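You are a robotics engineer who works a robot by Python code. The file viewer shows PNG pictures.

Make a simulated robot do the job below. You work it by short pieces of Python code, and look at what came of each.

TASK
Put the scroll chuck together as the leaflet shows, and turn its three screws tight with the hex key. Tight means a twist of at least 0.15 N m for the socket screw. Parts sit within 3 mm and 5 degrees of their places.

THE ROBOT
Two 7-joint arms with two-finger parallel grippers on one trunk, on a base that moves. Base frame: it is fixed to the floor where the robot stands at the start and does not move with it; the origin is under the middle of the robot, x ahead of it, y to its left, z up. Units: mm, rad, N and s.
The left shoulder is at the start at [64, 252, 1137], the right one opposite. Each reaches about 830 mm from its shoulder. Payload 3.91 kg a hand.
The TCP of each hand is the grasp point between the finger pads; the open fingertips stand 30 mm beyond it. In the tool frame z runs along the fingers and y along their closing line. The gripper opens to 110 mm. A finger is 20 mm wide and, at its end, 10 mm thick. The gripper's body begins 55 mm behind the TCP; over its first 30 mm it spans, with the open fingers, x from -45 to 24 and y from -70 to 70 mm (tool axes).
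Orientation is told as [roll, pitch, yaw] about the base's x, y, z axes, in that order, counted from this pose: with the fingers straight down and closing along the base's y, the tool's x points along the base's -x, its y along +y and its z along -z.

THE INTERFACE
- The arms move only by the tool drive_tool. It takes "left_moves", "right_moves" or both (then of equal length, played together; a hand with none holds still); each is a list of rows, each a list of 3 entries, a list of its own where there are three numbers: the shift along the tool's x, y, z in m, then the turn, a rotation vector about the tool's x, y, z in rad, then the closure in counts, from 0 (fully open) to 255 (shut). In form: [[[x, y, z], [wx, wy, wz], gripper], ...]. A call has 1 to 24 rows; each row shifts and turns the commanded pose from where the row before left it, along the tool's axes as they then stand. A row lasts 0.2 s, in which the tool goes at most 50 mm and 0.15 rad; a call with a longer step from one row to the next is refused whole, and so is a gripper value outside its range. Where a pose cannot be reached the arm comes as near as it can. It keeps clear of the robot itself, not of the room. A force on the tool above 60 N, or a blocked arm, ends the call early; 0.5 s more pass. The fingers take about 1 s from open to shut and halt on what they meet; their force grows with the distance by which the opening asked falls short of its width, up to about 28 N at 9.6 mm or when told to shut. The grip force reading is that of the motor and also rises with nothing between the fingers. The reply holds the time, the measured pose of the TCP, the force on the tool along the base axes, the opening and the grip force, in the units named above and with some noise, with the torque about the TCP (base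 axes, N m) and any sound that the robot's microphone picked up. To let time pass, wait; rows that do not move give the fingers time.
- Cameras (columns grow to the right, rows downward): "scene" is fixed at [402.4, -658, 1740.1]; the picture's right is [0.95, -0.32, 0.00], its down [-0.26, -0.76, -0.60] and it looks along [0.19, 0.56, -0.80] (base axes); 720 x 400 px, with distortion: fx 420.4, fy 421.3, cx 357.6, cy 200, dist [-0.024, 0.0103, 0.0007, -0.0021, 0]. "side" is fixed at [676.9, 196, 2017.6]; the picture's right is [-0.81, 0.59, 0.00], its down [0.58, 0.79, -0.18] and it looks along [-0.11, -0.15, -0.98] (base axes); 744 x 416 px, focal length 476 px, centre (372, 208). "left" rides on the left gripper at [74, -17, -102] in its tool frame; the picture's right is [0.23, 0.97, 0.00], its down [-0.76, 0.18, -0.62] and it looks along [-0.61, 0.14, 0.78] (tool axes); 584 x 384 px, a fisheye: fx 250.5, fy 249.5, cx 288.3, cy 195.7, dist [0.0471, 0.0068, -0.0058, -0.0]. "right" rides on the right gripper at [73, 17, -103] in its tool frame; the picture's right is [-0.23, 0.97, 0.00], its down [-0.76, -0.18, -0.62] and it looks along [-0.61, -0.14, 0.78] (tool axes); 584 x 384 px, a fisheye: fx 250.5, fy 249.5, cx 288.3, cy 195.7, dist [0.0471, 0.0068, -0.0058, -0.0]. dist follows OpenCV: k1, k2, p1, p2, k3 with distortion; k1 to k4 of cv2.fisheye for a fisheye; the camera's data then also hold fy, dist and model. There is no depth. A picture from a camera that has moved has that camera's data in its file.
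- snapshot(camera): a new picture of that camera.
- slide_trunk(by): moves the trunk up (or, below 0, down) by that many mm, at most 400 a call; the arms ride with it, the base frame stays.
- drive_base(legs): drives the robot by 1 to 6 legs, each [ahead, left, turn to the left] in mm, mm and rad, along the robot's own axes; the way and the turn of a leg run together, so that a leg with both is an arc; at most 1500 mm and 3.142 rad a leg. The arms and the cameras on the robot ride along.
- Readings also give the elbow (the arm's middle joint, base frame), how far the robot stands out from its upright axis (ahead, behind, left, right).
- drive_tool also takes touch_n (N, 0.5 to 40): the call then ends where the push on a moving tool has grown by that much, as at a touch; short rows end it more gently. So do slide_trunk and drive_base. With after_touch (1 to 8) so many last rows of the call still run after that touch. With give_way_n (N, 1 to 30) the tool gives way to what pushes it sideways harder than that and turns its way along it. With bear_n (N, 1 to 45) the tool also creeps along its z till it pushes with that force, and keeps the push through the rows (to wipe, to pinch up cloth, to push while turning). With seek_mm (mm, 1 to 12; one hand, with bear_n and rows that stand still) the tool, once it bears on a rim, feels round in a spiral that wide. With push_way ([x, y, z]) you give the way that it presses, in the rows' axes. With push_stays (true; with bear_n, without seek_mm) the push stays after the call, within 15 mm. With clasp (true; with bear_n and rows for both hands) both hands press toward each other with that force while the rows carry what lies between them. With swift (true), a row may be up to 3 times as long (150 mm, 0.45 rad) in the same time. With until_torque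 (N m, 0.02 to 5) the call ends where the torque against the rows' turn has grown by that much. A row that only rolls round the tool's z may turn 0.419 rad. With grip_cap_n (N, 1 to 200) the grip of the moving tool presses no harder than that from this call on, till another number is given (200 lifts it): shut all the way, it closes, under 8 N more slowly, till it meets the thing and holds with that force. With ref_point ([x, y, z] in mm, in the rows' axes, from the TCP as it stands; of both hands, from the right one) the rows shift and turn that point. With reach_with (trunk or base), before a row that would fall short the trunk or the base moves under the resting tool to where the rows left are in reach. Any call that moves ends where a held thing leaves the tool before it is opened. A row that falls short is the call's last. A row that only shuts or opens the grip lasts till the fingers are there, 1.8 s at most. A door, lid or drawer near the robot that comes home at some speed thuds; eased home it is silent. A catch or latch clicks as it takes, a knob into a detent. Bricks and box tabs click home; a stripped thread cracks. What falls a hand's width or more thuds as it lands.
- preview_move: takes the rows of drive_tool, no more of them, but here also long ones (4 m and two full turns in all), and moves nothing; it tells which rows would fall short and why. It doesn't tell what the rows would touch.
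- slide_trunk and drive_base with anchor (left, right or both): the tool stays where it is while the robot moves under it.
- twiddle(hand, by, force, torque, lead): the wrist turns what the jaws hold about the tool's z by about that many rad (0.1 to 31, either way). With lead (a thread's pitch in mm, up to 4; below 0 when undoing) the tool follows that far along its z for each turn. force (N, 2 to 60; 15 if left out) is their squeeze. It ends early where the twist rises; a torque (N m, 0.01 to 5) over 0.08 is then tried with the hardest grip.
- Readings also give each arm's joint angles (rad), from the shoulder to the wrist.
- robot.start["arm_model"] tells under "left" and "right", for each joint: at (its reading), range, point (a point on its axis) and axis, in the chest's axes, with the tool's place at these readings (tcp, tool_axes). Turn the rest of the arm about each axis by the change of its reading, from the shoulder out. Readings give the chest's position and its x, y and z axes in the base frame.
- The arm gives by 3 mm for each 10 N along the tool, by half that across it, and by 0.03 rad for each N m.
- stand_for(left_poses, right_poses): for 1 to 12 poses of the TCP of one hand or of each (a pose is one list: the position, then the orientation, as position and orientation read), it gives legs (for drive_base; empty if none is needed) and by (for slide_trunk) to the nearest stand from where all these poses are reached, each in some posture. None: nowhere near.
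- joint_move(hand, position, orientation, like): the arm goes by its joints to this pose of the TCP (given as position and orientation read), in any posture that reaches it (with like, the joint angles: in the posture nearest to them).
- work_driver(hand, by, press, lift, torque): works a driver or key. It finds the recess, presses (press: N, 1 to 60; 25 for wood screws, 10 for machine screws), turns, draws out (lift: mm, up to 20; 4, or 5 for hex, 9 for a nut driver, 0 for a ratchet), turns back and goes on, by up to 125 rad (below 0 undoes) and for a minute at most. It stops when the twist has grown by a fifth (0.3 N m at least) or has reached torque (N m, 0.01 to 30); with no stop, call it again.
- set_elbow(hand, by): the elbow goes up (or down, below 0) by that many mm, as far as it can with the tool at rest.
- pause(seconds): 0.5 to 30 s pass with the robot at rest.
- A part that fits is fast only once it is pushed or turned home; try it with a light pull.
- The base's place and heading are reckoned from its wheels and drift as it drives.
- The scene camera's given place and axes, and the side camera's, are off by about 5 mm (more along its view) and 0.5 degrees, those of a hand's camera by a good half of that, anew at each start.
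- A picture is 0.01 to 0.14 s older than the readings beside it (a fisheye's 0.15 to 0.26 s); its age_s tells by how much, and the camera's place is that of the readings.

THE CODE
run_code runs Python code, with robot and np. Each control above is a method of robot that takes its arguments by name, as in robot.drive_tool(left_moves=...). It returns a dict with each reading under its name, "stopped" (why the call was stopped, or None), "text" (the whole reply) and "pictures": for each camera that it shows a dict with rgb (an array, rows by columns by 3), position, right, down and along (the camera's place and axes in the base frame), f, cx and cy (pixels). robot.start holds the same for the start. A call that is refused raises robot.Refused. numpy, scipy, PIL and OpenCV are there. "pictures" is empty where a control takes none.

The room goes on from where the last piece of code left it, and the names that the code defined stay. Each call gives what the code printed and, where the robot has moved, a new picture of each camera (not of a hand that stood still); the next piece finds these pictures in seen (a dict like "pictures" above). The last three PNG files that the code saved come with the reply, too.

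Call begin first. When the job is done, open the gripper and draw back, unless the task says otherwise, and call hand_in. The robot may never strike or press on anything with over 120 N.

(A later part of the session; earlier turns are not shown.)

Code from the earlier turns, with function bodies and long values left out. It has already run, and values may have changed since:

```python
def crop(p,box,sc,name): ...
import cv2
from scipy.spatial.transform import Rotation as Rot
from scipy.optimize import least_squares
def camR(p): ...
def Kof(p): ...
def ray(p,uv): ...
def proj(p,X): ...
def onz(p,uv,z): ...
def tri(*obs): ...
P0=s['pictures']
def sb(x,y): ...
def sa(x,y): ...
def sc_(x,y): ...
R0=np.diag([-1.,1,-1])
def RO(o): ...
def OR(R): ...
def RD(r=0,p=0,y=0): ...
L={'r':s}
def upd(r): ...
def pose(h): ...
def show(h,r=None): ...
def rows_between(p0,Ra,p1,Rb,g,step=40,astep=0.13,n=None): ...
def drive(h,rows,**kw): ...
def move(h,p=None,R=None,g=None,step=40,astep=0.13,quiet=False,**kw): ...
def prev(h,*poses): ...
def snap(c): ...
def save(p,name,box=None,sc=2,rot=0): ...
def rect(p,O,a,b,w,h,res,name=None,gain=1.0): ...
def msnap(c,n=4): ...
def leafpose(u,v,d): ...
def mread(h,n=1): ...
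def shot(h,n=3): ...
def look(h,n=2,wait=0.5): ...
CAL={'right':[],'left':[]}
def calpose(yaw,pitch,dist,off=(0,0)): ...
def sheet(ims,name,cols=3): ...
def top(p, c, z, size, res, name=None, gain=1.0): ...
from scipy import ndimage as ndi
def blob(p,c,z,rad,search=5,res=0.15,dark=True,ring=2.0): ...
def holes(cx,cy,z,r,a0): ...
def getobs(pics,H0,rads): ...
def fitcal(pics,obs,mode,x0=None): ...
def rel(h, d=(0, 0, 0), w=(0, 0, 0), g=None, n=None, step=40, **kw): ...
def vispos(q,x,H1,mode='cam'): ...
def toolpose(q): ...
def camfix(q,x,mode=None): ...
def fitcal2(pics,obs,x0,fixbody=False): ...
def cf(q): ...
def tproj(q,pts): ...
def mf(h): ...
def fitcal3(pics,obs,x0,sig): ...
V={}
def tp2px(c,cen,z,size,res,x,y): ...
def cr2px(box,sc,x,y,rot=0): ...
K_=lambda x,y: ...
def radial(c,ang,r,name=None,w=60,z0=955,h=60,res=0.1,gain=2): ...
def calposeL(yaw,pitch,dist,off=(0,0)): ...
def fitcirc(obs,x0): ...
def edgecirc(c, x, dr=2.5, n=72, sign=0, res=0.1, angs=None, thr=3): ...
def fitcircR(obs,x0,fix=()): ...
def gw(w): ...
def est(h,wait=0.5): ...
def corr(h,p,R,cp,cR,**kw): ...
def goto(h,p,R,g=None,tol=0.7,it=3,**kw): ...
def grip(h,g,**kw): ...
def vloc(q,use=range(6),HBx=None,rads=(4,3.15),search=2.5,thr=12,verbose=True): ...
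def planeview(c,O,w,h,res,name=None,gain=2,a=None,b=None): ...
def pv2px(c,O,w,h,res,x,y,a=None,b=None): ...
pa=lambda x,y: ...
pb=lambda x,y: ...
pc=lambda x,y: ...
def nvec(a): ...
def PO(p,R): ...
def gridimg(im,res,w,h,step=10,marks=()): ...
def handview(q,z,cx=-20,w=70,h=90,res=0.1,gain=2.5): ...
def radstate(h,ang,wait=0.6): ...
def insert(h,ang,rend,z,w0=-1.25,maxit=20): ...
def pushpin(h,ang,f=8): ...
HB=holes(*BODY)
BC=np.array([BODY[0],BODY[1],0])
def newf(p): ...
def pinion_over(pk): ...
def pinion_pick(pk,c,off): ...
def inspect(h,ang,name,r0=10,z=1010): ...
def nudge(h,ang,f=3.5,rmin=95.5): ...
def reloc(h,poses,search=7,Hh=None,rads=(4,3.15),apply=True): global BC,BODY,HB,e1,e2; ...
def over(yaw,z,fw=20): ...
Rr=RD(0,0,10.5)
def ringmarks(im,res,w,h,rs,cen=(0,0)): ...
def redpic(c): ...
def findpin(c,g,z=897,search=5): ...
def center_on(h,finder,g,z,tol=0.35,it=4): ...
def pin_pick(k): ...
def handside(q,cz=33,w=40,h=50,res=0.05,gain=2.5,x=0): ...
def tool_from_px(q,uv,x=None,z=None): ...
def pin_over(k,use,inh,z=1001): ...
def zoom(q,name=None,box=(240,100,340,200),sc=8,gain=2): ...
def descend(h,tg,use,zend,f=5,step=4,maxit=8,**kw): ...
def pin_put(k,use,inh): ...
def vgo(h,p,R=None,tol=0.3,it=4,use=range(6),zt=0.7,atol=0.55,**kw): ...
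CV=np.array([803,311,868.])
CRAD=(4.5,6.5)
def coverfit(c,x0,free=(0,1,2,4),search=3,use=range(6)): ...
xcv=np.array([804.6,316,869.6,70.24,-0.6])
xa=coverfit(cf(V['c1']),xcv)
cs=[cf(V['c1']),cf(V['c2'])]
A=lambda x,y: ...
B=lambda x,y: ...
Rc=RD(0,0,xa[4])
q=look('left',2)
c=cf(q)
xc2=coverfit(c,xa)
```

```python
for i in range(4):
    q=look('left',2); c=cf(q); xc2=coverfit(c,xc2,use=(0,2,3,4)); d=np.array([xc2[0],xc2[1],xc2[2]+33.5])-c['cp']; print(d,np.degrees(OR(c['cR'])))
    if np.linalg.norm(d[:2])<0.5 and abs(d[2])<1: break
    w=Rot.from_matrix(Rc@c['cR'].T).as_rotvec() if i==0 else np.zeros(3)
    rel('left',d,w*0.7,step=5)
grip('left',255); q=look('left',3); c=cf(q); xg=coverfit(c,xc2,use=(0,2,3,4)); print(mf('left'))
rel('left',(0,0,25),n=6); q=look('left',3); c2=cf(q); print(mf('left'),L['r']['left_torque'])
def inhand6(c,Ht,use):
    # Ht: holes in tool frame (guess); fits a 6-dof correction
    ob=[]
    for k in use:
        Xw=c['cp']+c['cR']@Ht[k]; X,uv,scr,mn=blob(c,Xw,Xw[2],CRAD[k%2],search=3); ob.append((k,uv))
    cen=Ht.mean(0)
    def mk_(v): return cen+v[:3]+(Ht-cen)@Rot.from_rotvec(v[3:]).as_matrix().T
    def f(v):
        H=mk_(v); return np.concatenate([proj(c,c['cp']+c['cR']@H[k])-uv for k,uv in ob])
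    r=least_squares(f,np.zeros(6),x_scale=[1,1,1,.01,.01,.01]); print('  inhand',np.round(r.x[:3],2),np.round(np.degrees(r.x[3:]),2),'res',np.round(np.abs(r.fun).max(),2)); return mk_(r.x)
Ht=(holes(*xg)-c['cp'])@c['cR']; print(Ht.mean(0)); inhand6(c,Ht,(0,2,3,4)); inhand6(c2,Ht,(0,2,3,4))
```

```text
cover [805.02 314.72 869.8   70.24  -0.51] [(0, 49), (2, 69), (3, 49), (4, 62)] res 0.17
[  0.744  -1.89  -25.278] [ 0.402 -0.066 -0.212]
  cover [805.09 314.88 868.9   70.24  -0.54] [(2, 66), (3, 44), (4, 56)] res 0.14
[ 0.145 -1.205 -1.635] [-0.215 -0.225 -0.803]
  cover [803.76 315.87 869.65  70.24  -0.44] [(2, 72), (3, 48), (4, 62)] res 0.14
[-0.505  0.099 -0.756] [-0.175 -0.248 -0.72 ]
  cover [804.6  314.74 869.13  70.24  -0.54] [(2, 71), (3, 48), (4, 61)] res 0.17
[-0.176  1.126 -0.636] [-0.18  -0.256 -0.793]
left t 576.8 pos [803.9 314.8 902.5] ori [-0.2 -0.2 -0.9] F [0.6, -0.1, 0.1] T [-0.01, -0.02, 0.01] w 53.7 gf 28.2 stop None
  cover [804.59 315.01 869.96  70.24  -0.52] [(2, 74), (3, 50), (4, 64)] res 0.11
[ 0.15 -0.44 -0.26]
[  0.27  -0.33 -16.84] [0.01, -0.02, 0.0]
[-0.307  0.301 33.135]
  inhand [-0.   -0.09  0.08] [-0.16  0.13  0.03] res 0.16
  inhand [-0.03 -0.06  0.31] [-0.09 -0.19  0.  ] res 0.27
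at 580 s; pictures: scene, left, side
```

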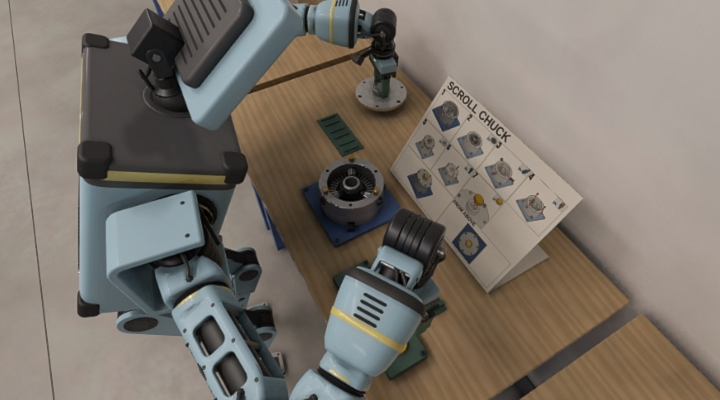

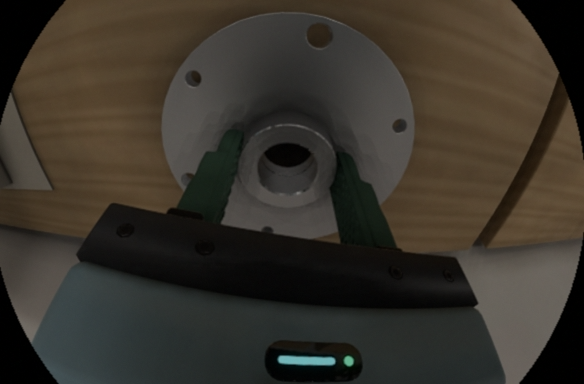

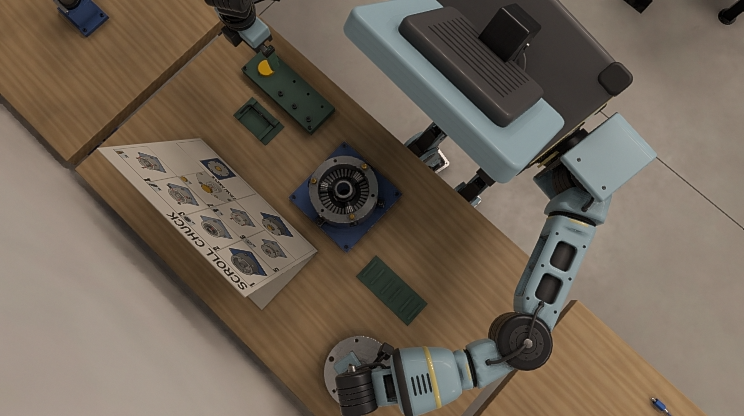

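```python
B0=np.array([588.048,-40.569,947.986,70.229,10.714]); H00=holes(*B0)
cs=[vloc(q,HBx=H00,verbose=False) for q in CAL['left']]
LMb=[]
for sa_,sb_ in ((-1,-1),(-1,1),(1,-1),(1,1)):
    g=np.array([B0[0],B0[1],876.5])+nvec(B0[4])*88*sa_+nvec(B0[4]+90)*88*sb_
    ob=[]
    for c in cs:
        uv=proj(c,g)
        if not(8<uv[1]<200): continue
        # hidden by body?
        t=(948-g[2])/(c['position'][2]-g[2]); m=g+(c['position']-g)*t
        if np.linalg.norm(m[:2]-B0[:2])<86: continue
        X,uv,scr,mn=blob(c,g,g[2],2.3,search=4,ring=1.8)
        if scr>5: ob.append((c,uv))
    if len(ob)>1:
        X,res=tri(*ob); d=X-[B0[0],B0[1],0]; LMb.append([d@nvec(B0[4]),d@nvec(B0[4]+90),X[2]]); print(sa_,sb_,np.round(LMb[-1],2),len(ob),np.round(np.abs(res).max(1),1))
move('left',[790,315,1030],Rc,step=20)
move('left',[620,260,1040],RD(0,0,10.45),step=20)
move('left',BC+[0,0,1035],RD(0,0,10.45),step=20)
q=look('left',3); print(mf('left')); save(q,'a.png',(130,0,450,240),4)
```

```text
-1 -1 [-90.67 -90.08 876.19] 4 [0.2 0.1 0.1 0. ]
-1 1 [-91.15  92.61 868.06] 4 [0.3 1.6 2.1 1.1]
1 -1 [ 80.37 -87.24 900.  ] 2 [0.6 0.4]
1 1 [ 90.19  90.59 877.01] 3 [0.3 0.3 0.1]
left t 581.7 pos [ 789.7  315.6 1030.8] ori [-0.2  0.1 -0.3] F [0.3, -0.1, -16.4] T [0.03, -0.04, -0.01] w 53.7 gf 27.5 stop None
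left t 583.9 pos [ 620.8  259.6 1041.1] ori [ 0.5  0.1 10.3] F [0.2, -0.3, -17.2] T [-0.02, 0.0, 0.0] w 53.7 gf 28.1 stop None
left t 586.4 pos [ 602.8   86.7 1042.4] ori [ 0.  -0.2 10.4] F [-0.4, -0.5, -0.5] T [-0.03, -0.01, 0.0] w 0.1 gf 21.9 stop stopped in row 11 (left hand): the held thing left the tool; the commanded pose is now the measured one
[-0.02 -0.09  0.01]
at 587 s; pictures: scene, left, side, a.png
```

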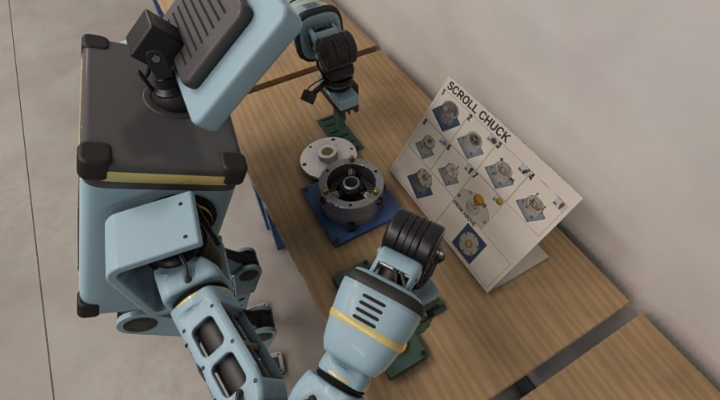

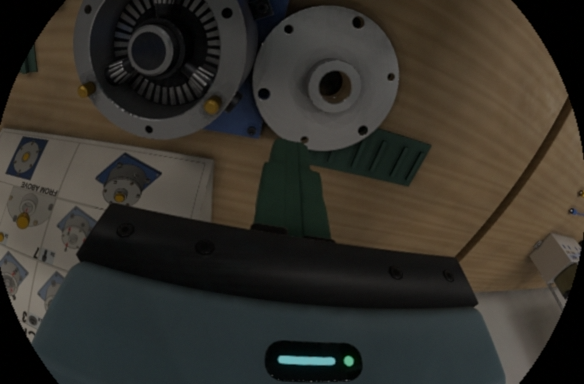

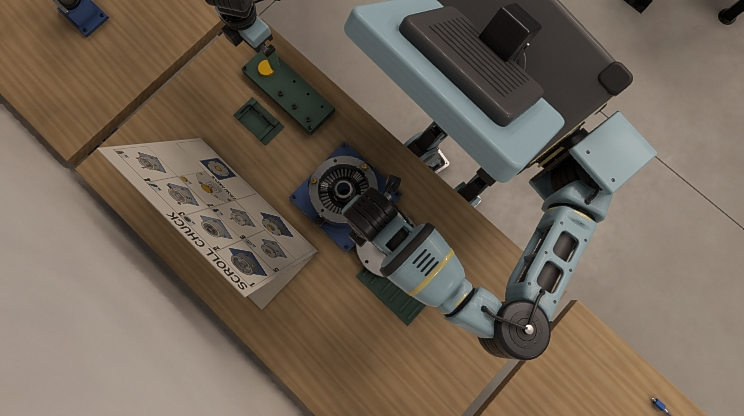

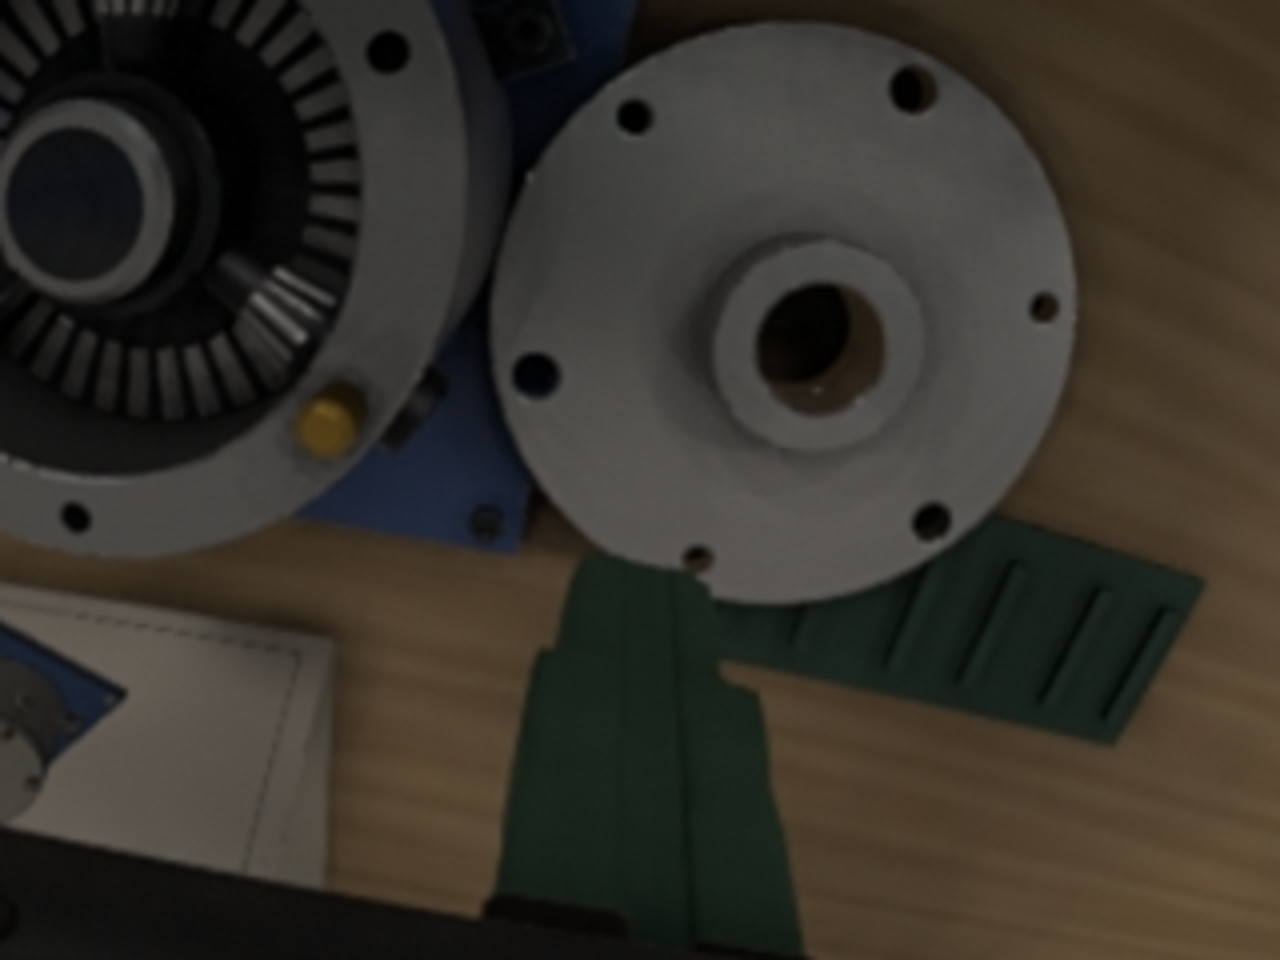

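```python
q=look('left',3); c=cf(q)
B=lambda x,y: cr2px((130,0,450,240),4,x,y)
px=[B(697,558),B(931,521),B(1044,307),B(913,90),B(634,116),B(536,374)]
def cover6(obs,x0):
    Hl=holes(0,0,0,70.24,0)
    def mk_(v): return v[:3]+Hl@Rot.from_euler('zyx',np.radians([v[5],v[4],v[3]])).as_matrix().T
    def f(v):
        H=mk_(v); return np.concatenate([proj(c,H[k])-uv for c,k,uv in obs])
    r=least_squares(f,x0,loss='soft_l1',f_scale=0.3); print('  cover6',np.round(r.x,2),'res',np.round(np.abs(r.fun).max(),2)); return r.x,mk_(r.x)
x6,H6=cover6([(c,k,px[k]) for k in range(6)],[560,130,878,0,0,0])
move('left',[570,130,1010],RD(0,0,10),g=0); V['d1']=look('left',3)
move('left',[545,190,975],RD(0,-15,-40)); V['d2']=look('left',3)
save(V['d1'],'a.png',(100,0,480,240),3.5,180); save(V['d2'],'b.png',(100,0,480,240),3.5,180)
sheet([P0['side']['rgb'][120:416,250:560],snap('side')['rgb'][120:416,250:560]],'c.png',2)
```

```text
cover6 [573.58 120.4  877.5   -4.4   -4.26   2.11] res 0.17
left t 588.3 pos [ 572.   130.  1013.4] ori [-0.1 -0.2  9.9] F [-0.3, -0.2, 0.7] T [-0.02, -0.04, 0.02] w 87.4 gf 1.0 stop None
left t 590.6 pos [542.  190.6 972.8] ori [  0.2 -15.1 -40.2] F [-0.6, -0.3, -0.5] T [0.0, -0.02, 0.0] w 109.8 gf 0.0 stop None
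at 591 s; pictures: scene, left, side, a.png, b.png, c.png
```

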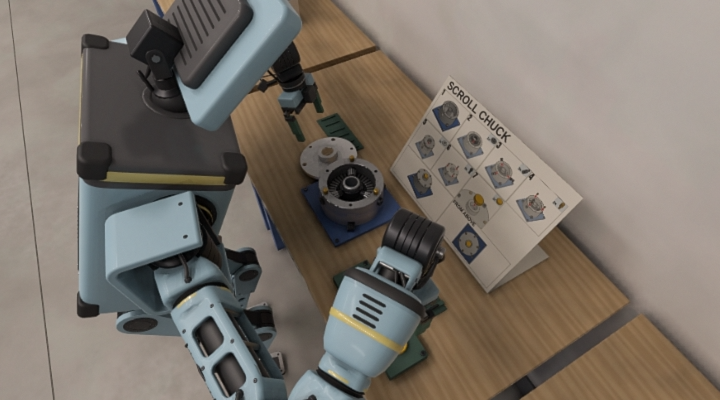

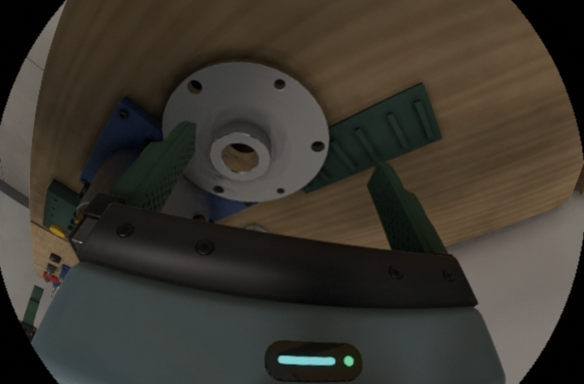

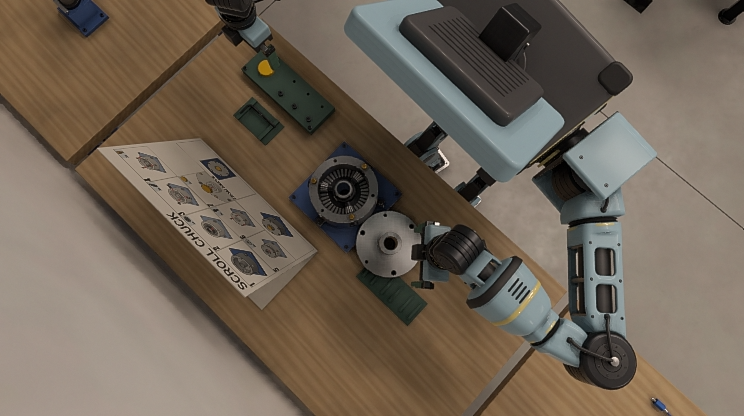

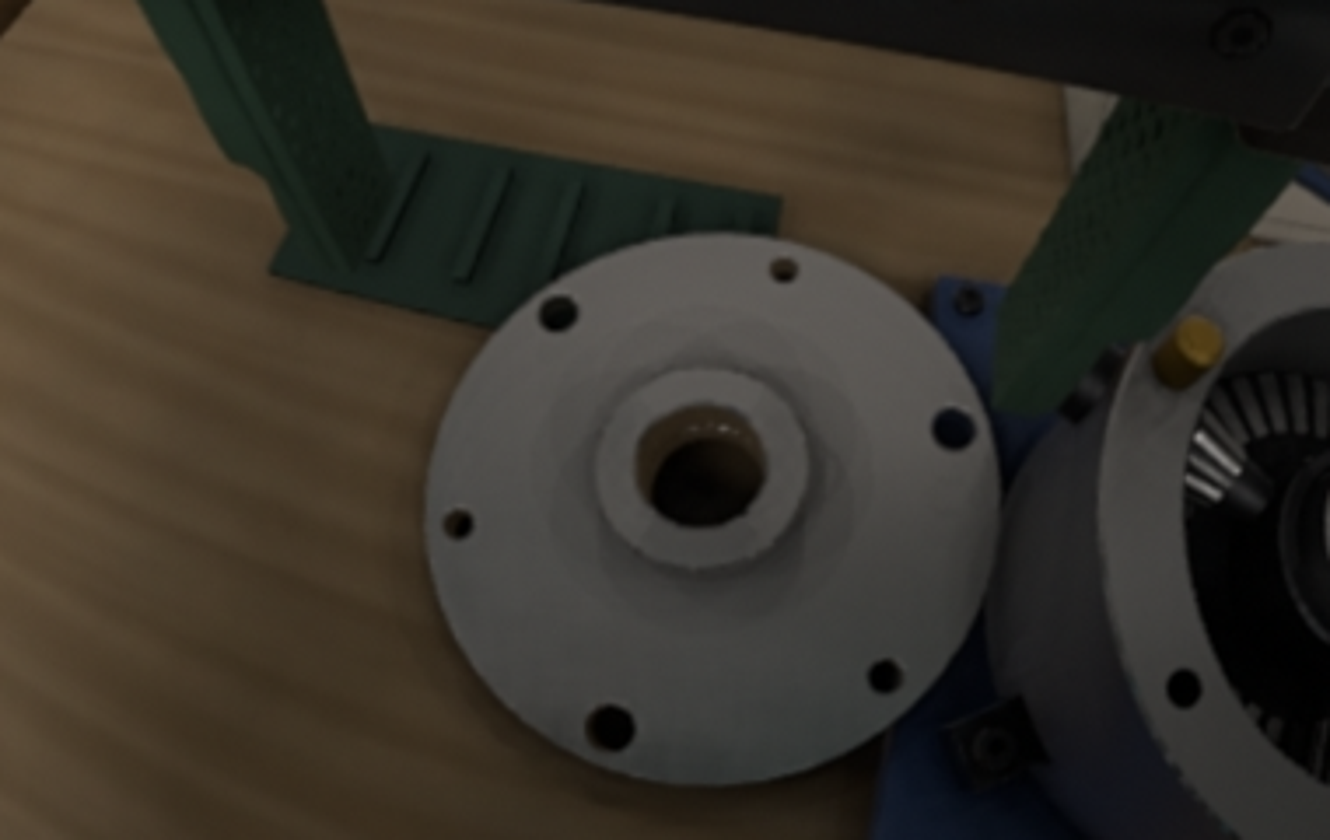

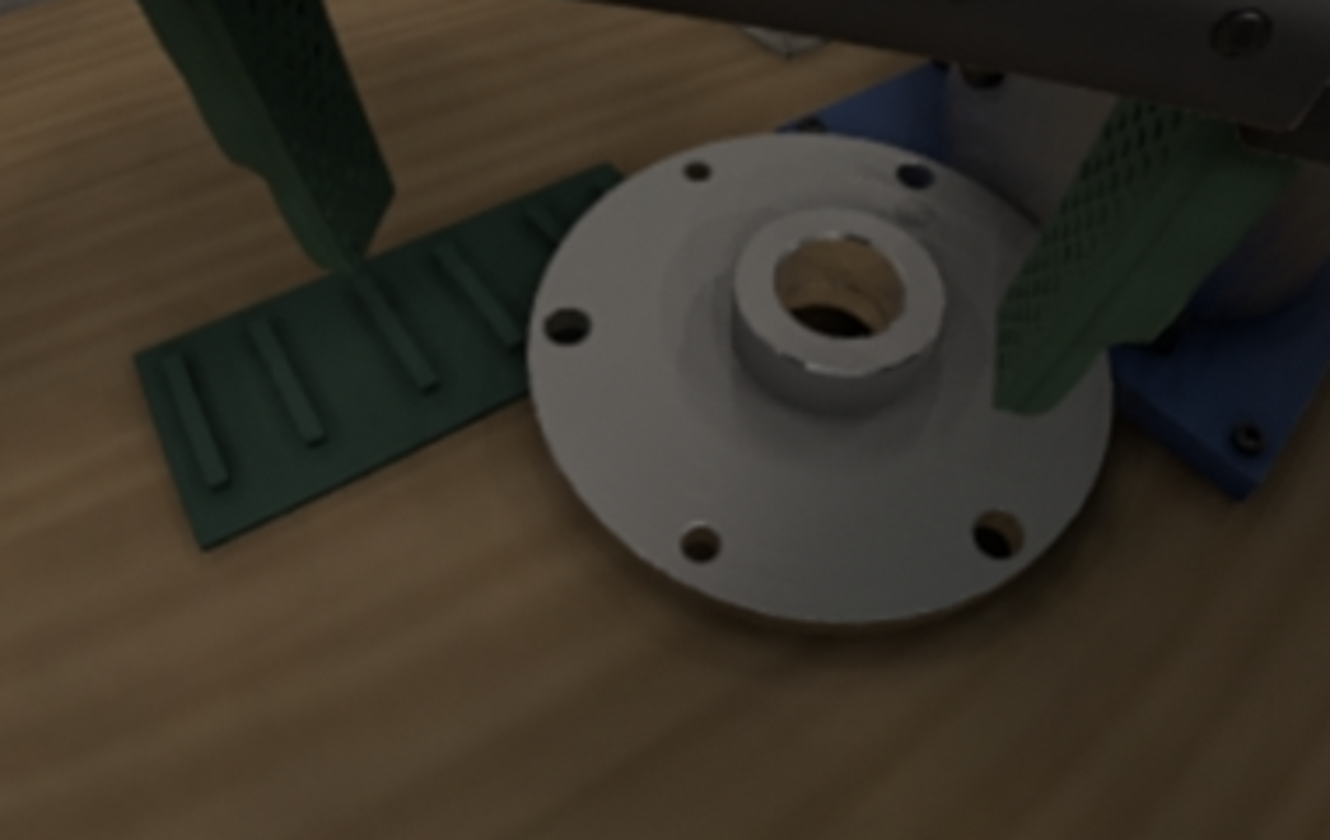

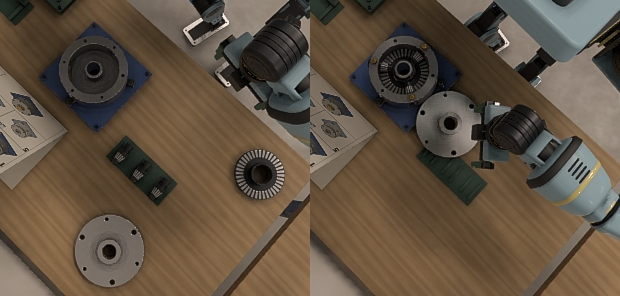

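```python
def blob3(c,X,nrm,rad,search=3):
    # blob on a tilted plane: rotate the world so that the plane is level
    Rw=Rot.align_vectors([[0,0,1]],[nrm])[0].as_matrix()
    cc=dict(c); cc['position']=X+Rw@(c['position']-X)
    for k in ('right','down','along'): cc[k]=Rw@c[k]
    Y,uv,scr,mn=blob(cc,X,X[2],rad,search=search); return uv,scr,np.linalg.norm(Y-X)
def covR(x): return Rot.from_euler('zyx',np.radians([x[5],x[4],x[3]])).as_matrix()
def covobs(c,x,use=range(6),search=3):
    H=x[:3]+holes(0,0,0,70.24,0)@covR(x).T; ob=[]
    for k in use:
        uv0=proj(c,H[k])
        if not(6<uv0[1]<228): continue
        uv,scr,dd=blob3(c,H[k],covR(x)[:,2],CRAD[k%2],search)
        if scr>12 and dd<search-0.2: ob.append((c,k,uv))
    return ob
ob=covobs(cf(V['d1']),x6)+covobs(cf(V['d2']),x6); print([o[1] for o in ob]); x6,H6=cover6(ob,x6)
nz=covR(x6)[:,2]; Rg=covR(x6)@R0; print(nz,np.degrees(OR(Rg)))
move('left',x6[:3]+nz*110,Rg,g=gw(68)); move('left',x6[:3]+nz*62,Rg,step=10)
q=look('left',3); c=cf(q); ob=covobs(c,x6,(0,2,3,4)); print([o[1] for o in ob]); x6b,_=cover6(ob,x6); print(c['cR'].T@(x6b[:3]-c['cp']))
```

```text
[0, 1, 2, 3, 4, 5, 1, 2, 3]
  cover6 [574.32 120.11 878.43  -4.38  -4.33   2.14] res 0.53
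[-0.076  0.076  0.994] [-4.546 -4.153  2.471]
left t 593.3 pos [568.2 130.  984.7] ori [-4.5 -4.3  2.5] F [-0.3, 0.0, -0.7] T [0.03, 0.03, -0.03] w 68.1 gf 0.1 stop None
left t 594.7 pos [569.1 125.4 943. ] ori [-4.4 -4.3  2.5] F [0.4, -1.0, 0.5] T [0.0, 0.0, 0.02] w 68.1 gf 0.1 stop None
[0, 2, 3, 4]
  cover6 [574.27 120.19 879.15  -4.8   -4.77   2.11] res 0.14
[ 0.072 -0.326 63.762]
at 595 s; pictures: scene, left, side
```

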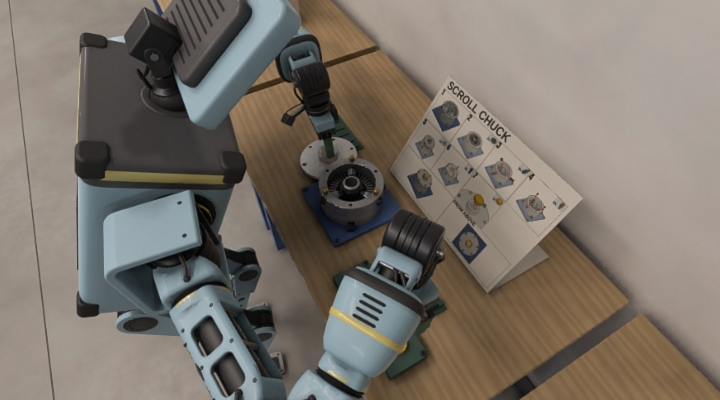

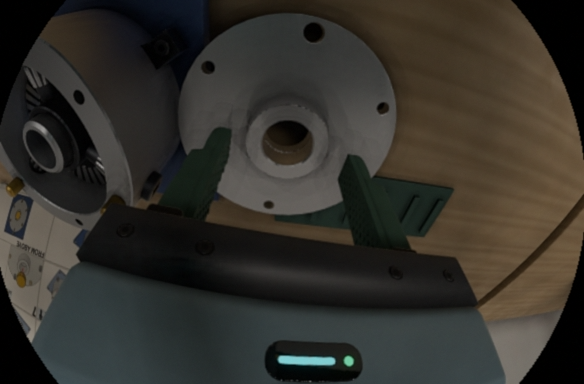

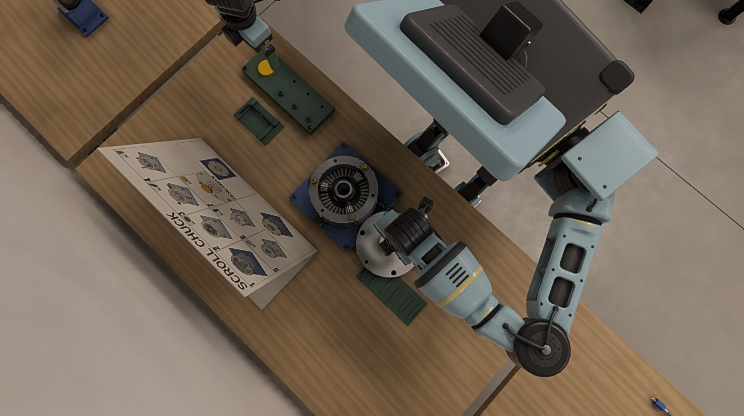

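```python
def covhand(q,x,use=(0,2,3,4),search=3):
    c=cf(q); ob=covobs(c,x,use,search); 
    Hl=holes(0,0,0,70.24,0)
    def f(v):
        H=v[:3]+Hl@covR(v).T; return np.r_[np.concatenate([proj(c,H[k])-uv for c_,k,uv in ob])/0.12,(v[3:5]-x[3:5])/1.5]
    r=least_squares(f,x); v=r.x
    t=c['cR'].T@(v[:3]-c['cp']); Rh=c['cR'].T@covR(v)@R0; a=np.degrees(Rot.from_matrix(Rh).as_rotvec())
    return v,t,a,len(ob)
rel('left',-nz*28.5,n=7); q=look('left',2); v,t,a,n=covhand(q,x6); print(t,a,n)
rel('left',cf(q)['cR']@(t-[0,0,35.5]),n=2); q=look('left',2); v,t,a,n=covhand(q,x6); print(t,a,n)
grip('left',255); q=look('left',2); v,t,a,n=covhand(q,x6); print(t,a,n,mf('left'))
for i in range(10):
    rel('left',-nz*1.3,n=2); q=look('left',2); v,t,a,n=covhand(q,x6); F=mf('left'); print(np.round(t,2),np.round(a,2),n,F,round(F@nz,1),L['r']['left_grip_force'])
    if F@nz>36 or t[2]<31.5: break
```

```text
[ 0.053  0.56  34.993] [ 0.561 -0.084 -0.018] 4
[ 0.447 -0.294 35.358] [ 0.486  0.192 -0.074] 3
left t 599.7 pos [570.8 122.5 913.4] ori [-4.5 -4.3  2.5] F [-0.2, 0.2, -0.1] T [0.04, -0.02, 0.0] w 53.8 gf 27.9 stop None
[ 0.407  0.091 35.37 ] [ 0.446  0.174 -0.066] 3 [-0.07  0.18 -0.06]
[ 0.41  0.09 35.36] [ 0.45  0.15 -0.07] 3 [-0.02 -0.11  2.44] 2.4 27.9
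[ 0.41  0.1  35.43] [ 0.43  0.33 -0.08] 3 [-0.41  1.02  7.22] 7.3 27.7
[ 0.43  0.11 35.4 ] [ 0.38  0.39 -0.1 ] 3 [-0.65  0.95  9.  ] 9.1 27.9
[ 0.44  0.11 35.21] [ 0.24  0.21 -0.1 ] 3 [-1.21 -0.71 11.05] 11.0 28.2
[ 0.43  0.05 35.02] [ 0.11  0.05 -0.05] 4 [-1.97 -0.47 13.5 ] 13.5 27.9
[ 0.4   0.08 34.97] [ 0.07 -0.22 -0.06] 4 [-3.83  0.98 15.6 ] 15.9 27.7
[ 0.49  0.19 33.79] [-0.06  0.07 -0.15] 3 [-1.79  0.35 16.67] 16.7 27.8
[ 0.56  0.22 32.6 ] [-0.06  0.06 -0.16] 3 [-2.02  0.32 17.52] 17.6 27.6
[ 0.6   0.22 30.93] [ 0.01 -0.06 -0.15] 3 [-1.55  2.54 18.55] 18.8 27.5
at 610 s; pictures: scene, left, side
```

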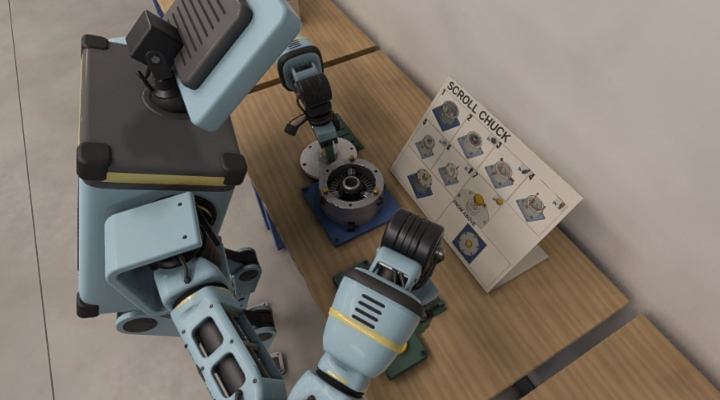

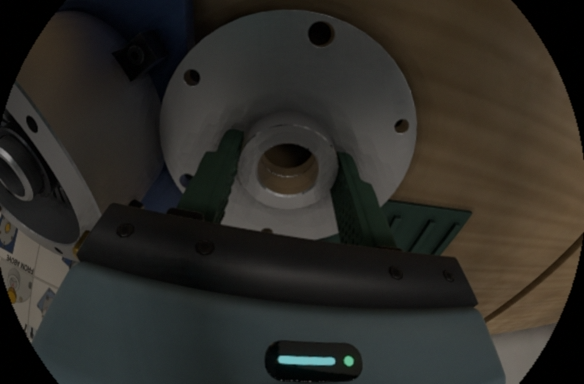

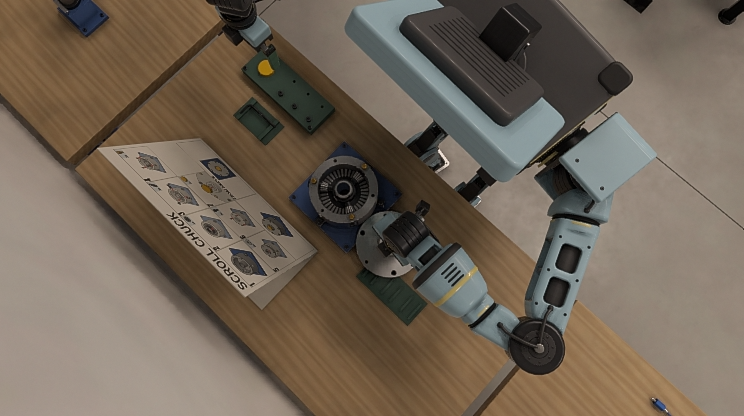

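```python
rel('left',nz*4.5,n=4); q=look('left',1); print(mf('left'))
grip('left',gw(60)); q=look('left',2); v,t,a,n=covhand(q,x6); print(t,a,n)
rel('left',cf(q)['cR']@np.array([t[0],t[1],0]),n=1)
r=rel('left',-nz*4,n=8,touch_n=2.5); q=look('left',2); v,t,a,n=covhand(q,x6); print(t,a,n,mf('left'),bool(r['stopped']))
grip('left',255); q=look('left',2); v,t,a,n=covhand(q,x6); print(t,a,n,mf('left'))
HT={'t':t,'R':cf(q)['cR'].T@covR(v)}
def slip(q=None,wait=0.5,pr=True):
    q=q or look('left',2,wait); c=cf(q)
    Rw=c['cR']@HT['R']; e=np.degrees(Rot.from_matrix(Rw).as_euler('zyx'))
    x=np.r_[c['cp']+c['cR']@HT['t'],e[2],e[1],e[0]]
    v,t,a,n=covhand(q,x); HT['t']=t; HT['R']=c['cR'].T@covR(v)
    if pr: print('t',L['r']['time_s'],'cover',np.round(v,1),'inhand',np.round(t,2),np.round(a,2),n,'F',mf('left'))
    return q,v,t
def slow(d,w=(0,0,0),v=1.5):
    # eased move; v: mm per row at the most
    d=np.array(d,float); w=np.array(w,float)
    n=int(np.clip(np.ceil(max(np.linalg.norm(d),np.linalg.norm(w)*150)/v)+3,4,24))
    prof=np.minimum(1,np.minimum(np.arange(1,n+1),np.arange(n,0,-1))/4.); prof/=prof.sum()
    p0,Ra=pose('left'); rows=[]; R=Ra
    for f in prof:
        rows.append([list(map(float,R.T@d*f/1000)),list(map(float,R.T@w*f)),255]); R=Rot.from_rotvec(w*f).as_matrix()@R
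    r=drive('left',rows)
    if r['stopped']: print('STOP',r['stopped'])
    return r
slow((0,0.5,5),v=0.8); slip()
slow((0,2,6),v=0.8); slip()
slip(wait=5); slip(wait=5);
```

```text
[0.65 0.74 5.22]
left t 612.4 pos [573.1 123.7 910.6] ori [-4.9 -4.2  2.5] F [-0.2, -0.4, 0.4] T [0.04, 0.03, 0.0] w 59.6 gf 0.0 stop None
[ 0.631  0.201 31.173] [-0.003  0.07  -0.128] 3
[ 0.541 -0.18  30.768] [ 0.114 -0.157 -0.084] 3 [ 0.35  0.02 -0.05] True
left t 616.0 pos [571.6 123.3 909.3] ori [-5.  -4.   2.3] F [0.1, 1.4, 2.5] T [-0.04, -0.09, 0.04] w 53.7 gf 28.2 stop None
[ 0.234  0.211 30.79 ] [ 0.098 -0.149 -0.287] 3 [0.26 0.24 2.71]
t 619.1 cover [573.8 121.1 878.7  -4.8  -4.4   2.3] inhand [ 0.25  0.22 30.76] [ 0.12 -0.18 -0.28] 3 F [ -0.82  -0.13 -13.05]
t 622.3 cover [574.8 124.7 887.9  -4.4  -4.4   2.4] inhand [ 0.25  0.23 30.93] [-0.08 -0.27 -0.3 ] 3 F [ -0.13   0.15 -16.1 ]
t 627.3 cover [574.8 124.7 887.9  -4.4  -4.4   2.4] inhand [ 0.25  0.24 30.89] [-0.08 -0.31 -0.3 ] 3 F [ -0.03   0.02 -16.43]
t 632.3 cover [574.8 124.7 888.   -4.5  -4.5   2.4] inhand [ 0.25  0.25 30.82] [-0.05 -0.43 -0.31] 3 F [ -0.08   0.09 -16.49]
at 632 s; pictures: scene, left, side
```

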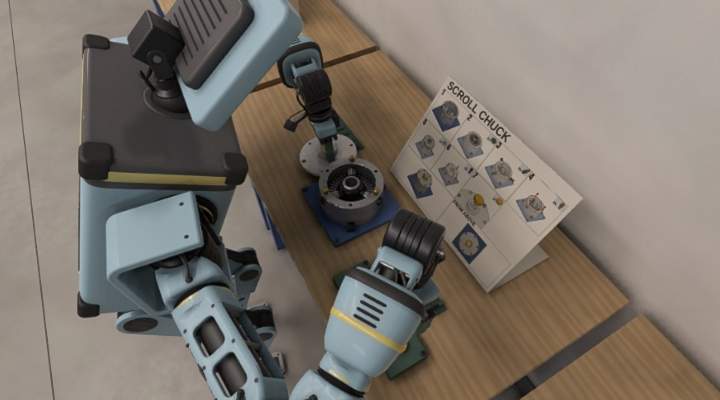

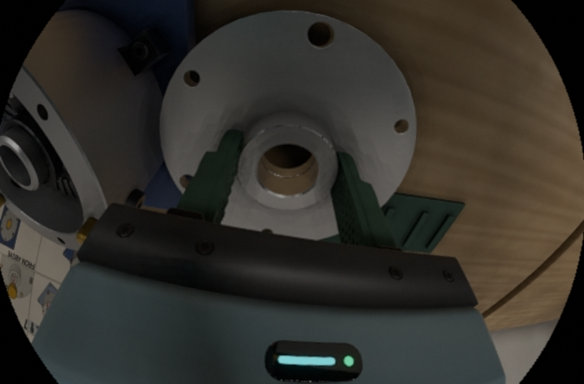

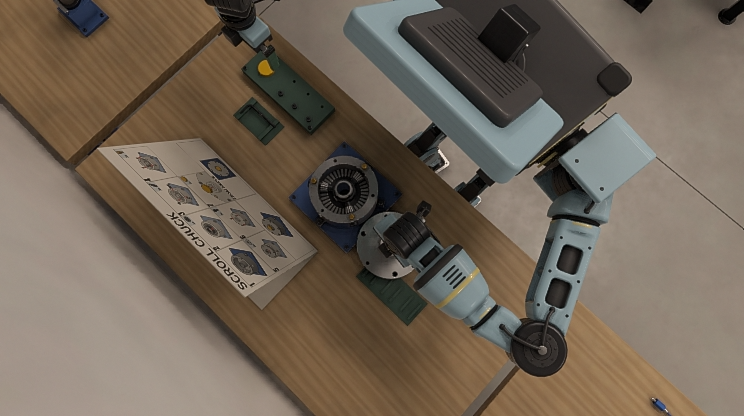

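```python
YB=10.72
def level_w(v): return Rot.from_matrix(Rot.from_euler('z',YB,degrees=True).as_matrix()@covR(v).T).as_rotvec()
q,v,t=slip()
slow((0,5,6),level_w(v)/2,v=1.0); q,v,t=slip()
slow((0,0,3),level_w(v),v=1.0); q,v,t=slip()
slow((0,0,15),v=1.0); q,v,t=slip()
print(L['r']['left_joint angles'],L['r']['chest position'])
```

```text
t 632.8 cover [574.8 124.7 888.   -4.5  -4.6   2.4] inhand [ 0.25  0.25 30.74] [-0.03 -0.52 -0.3 ] 3 F [ -0.2   -0.31 -16.59]
t 637.6 cover [571.9 129.  894.   -2.1  -2.3   6.7] inhand [ 0.26  0.29 30.65] [-0.11 -0.6  -0.34] 3 F [  0.     0.03 -16.39]
t 641.9 cover [569.7 130.6 898.   -0.2  -0.2  11. ] inhand [ 0.29  0.33 30.57] [-0.11 -0.67 -0.36] 3 F [  0.14  -0.04 -16.29]
t 646.2 cover [570.  130.1 913.1  -0.2  -0.4  11. ] inhand [ 0.35  0.38 30.27] [-0.04 -0.85 -0.37] 3 F [ -0.48  -0.11 -16.69]
[2.021, 0.62, -1.559, 2.091, -1.574, 1.574, -1.518] [210.6, 0.8, 1144.3]
at 646 s; pictures: scene, left, side
```

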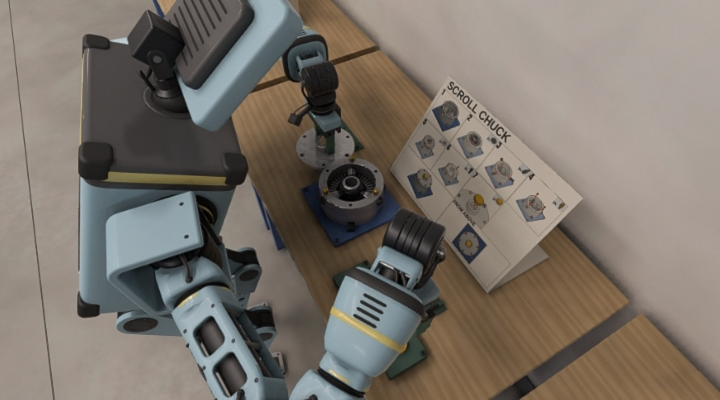

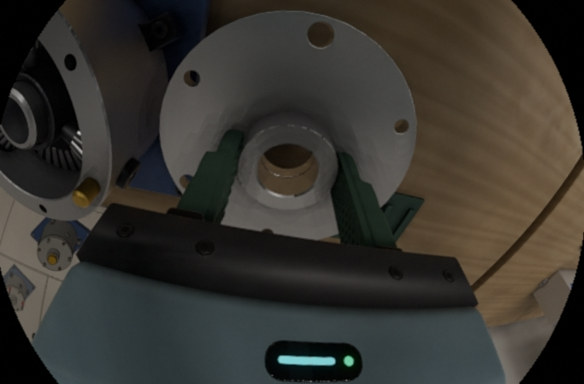

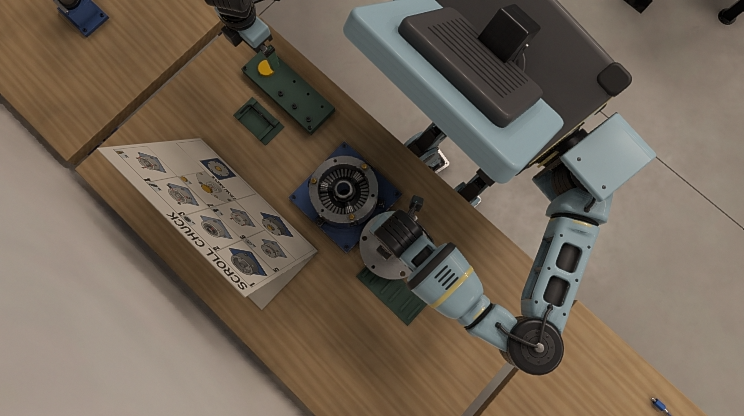

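```python
def toolcam(q):
    c=cf(q); o=dict(c); R=c['cR']; o['position']=R.T@(c['position']-c['cp'])
    for k in ('right','down','along'): o[k]=R.T@c[k]
    return o
def outline(q,x0=(0.25,0.2,30.8,0,0),Rr_=80.0,tilt_sd=1.0):
    c=toolcam(q); g=c['rgb'].astype(np.float32); rs=np.arange(-2.5,2.5,0.1); pts=[]
    x0=np.array(x0,float)
    def circ(x,a,r): return x[:3]+np.c_[r*np.cos(a),r*np.sin(a),0*r*a]@Rot.from_rotvec(np.radians([x[3],x[4],0])).as_matrix().T
    for a in np.radians(np.arange(-112,112.1,4)):
        uv=proj(c,circ(x0,np.full(len(rs),a),Rr_+rs)).astype(np.float32)
        pr=cv2.remap(g,uv[None,:,0].copy(),uv[None,:,1].copy(),cv2.INTER_CUBIC)[0]
        d=np.linalg.norm(ndi.gaussian_filter1d(pr,4,order=1,axis=0,mode='nearest'),axis=1)/0.1; i=d.argmax()
        if d[i]>6 and 2<i<len(rs)-3: pts.append(uv[i])
    D=ray(c,np.array(pts)); p=c['position']
    def f(x):
        n=Rot.from_rotvec(np.radians([x[3],x[4],0])).as_matrix()[:,2]
        P=p+D*(((x[:3]-p)@n)/(D@n))[:,None]; return np.r_[(np.linalg.norm(P-x[:3],axis=1)-Rr_)/0.15,x[3:]/tilt_sd]
    r=least_squares(f,x0,loss='soft_l1'); return r.x,len(pts)
print(outline(q))
for i in range(4):
    z=cf(q)['cp'][2]; dz=min(18,1010.5-z)
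    slow((0,0,dz),v=1.0); q=look('left',2); x,n=outline(q); print(cf(q)['cp'],np.round(x,2),n,mf('left'))
    if x[2]>32.5: break
```

```text
(array([ 0.379,  0.281, 30.208,  0.143, -0.496]), 56)
[570.458 131.21  960.676] [ 0.39  0.29 30.2   0.15 -0.48] 56 [ -0.52   0.18 -16.68]
[571.88  129.574 978.447] [ 0.39  0.3  30.19  0.13 -0.45] 56 [ -0.08  -0.16 -16.59]
[571.034 130.485 995.317] [ 0.37  0.34 30.29  0.26 -0.28] 56 [  0.26   0.37 -16.71]
[ 571.089  130.281 1010.755] [ 0.38  0.32 30.27  0.17 -0.36] 56 [ -0.03  -0.19 -16.93]
at 665 s; pictures: scene, left, side
```

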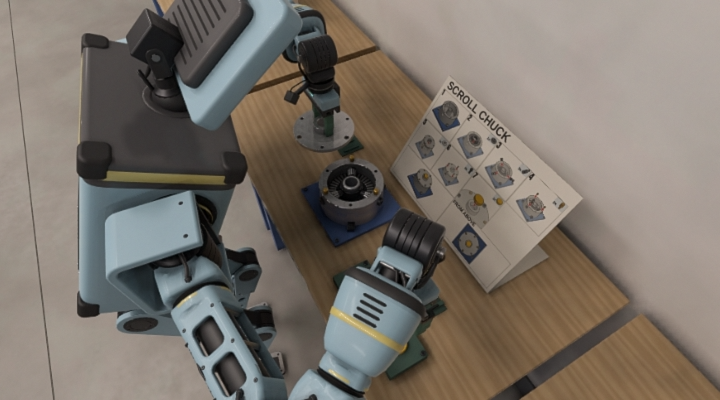

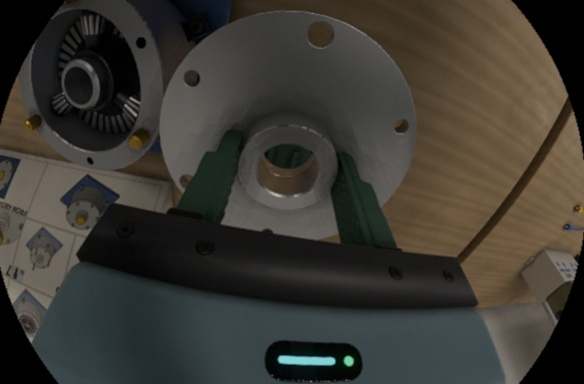

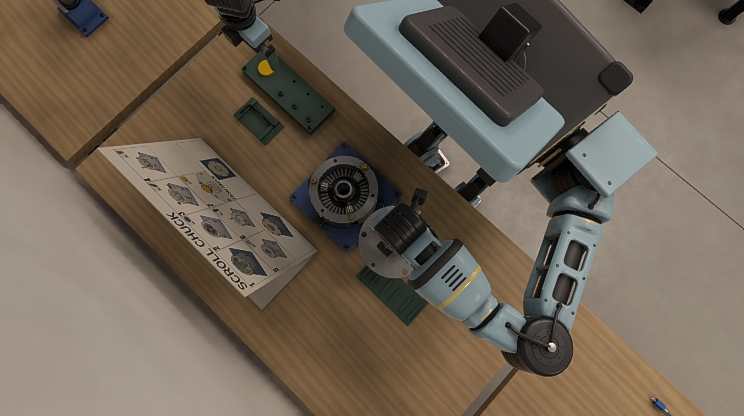

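```python
tgc=BC+np.array([0.4,-0.2,1010.5])
for i in range(7):
    d=tgc-cf(q)['cp']; L_=np.linalg.norm(d)
    if L_<2: break
    slow(d*min(1,32/L_),v=1.5); q=look('left',2); x,n=outline(q); print(cf(q)['cp'],np.round(x,2),n,mf('left'))
    if x[2]>33.5: break
c=cf(q); print(np.degrees(OR(c['cR'])))
save(q,'a.png',(130,0,450,240),4)
```

```text
[ 573.781   99.572 1009.562] [ 0.25  0.21 30.18  0.03  0.03] 56 [  0.11   0.08 -16.66]
[ 579.227   67.706 1011.237] [ 0.25  0.18 30.22  0.01 -0.09] 56 [ -0.01  -0.24 -16.68]
[ 582.144   36.386 1010.677] [ 0.26  0.01 30.33 -0.19 -0.57] 56 [  0.01   0.03 -16.62]
[ 586.594    5.458 1012.952] [ 0.36 -0.01 30.46 -0.24 -0.78] 56 [ -0.15  -0.13 -16.66]
[ 586.945  -26.835 1009.019] [ 0.34  0.18 30.43 -0.06 -0.58] 56 [ -0.27   0.02 -16.37]
[ 590.824  -41.33  1010.642] [ 0.33  0.2  30.4  -0.08 -0.5 ] 56 [ -0.29  -0.29 -16.75]
[-0.351  0.523 10.645]
at 696 s; pictures: scene, left, side, a.png
```

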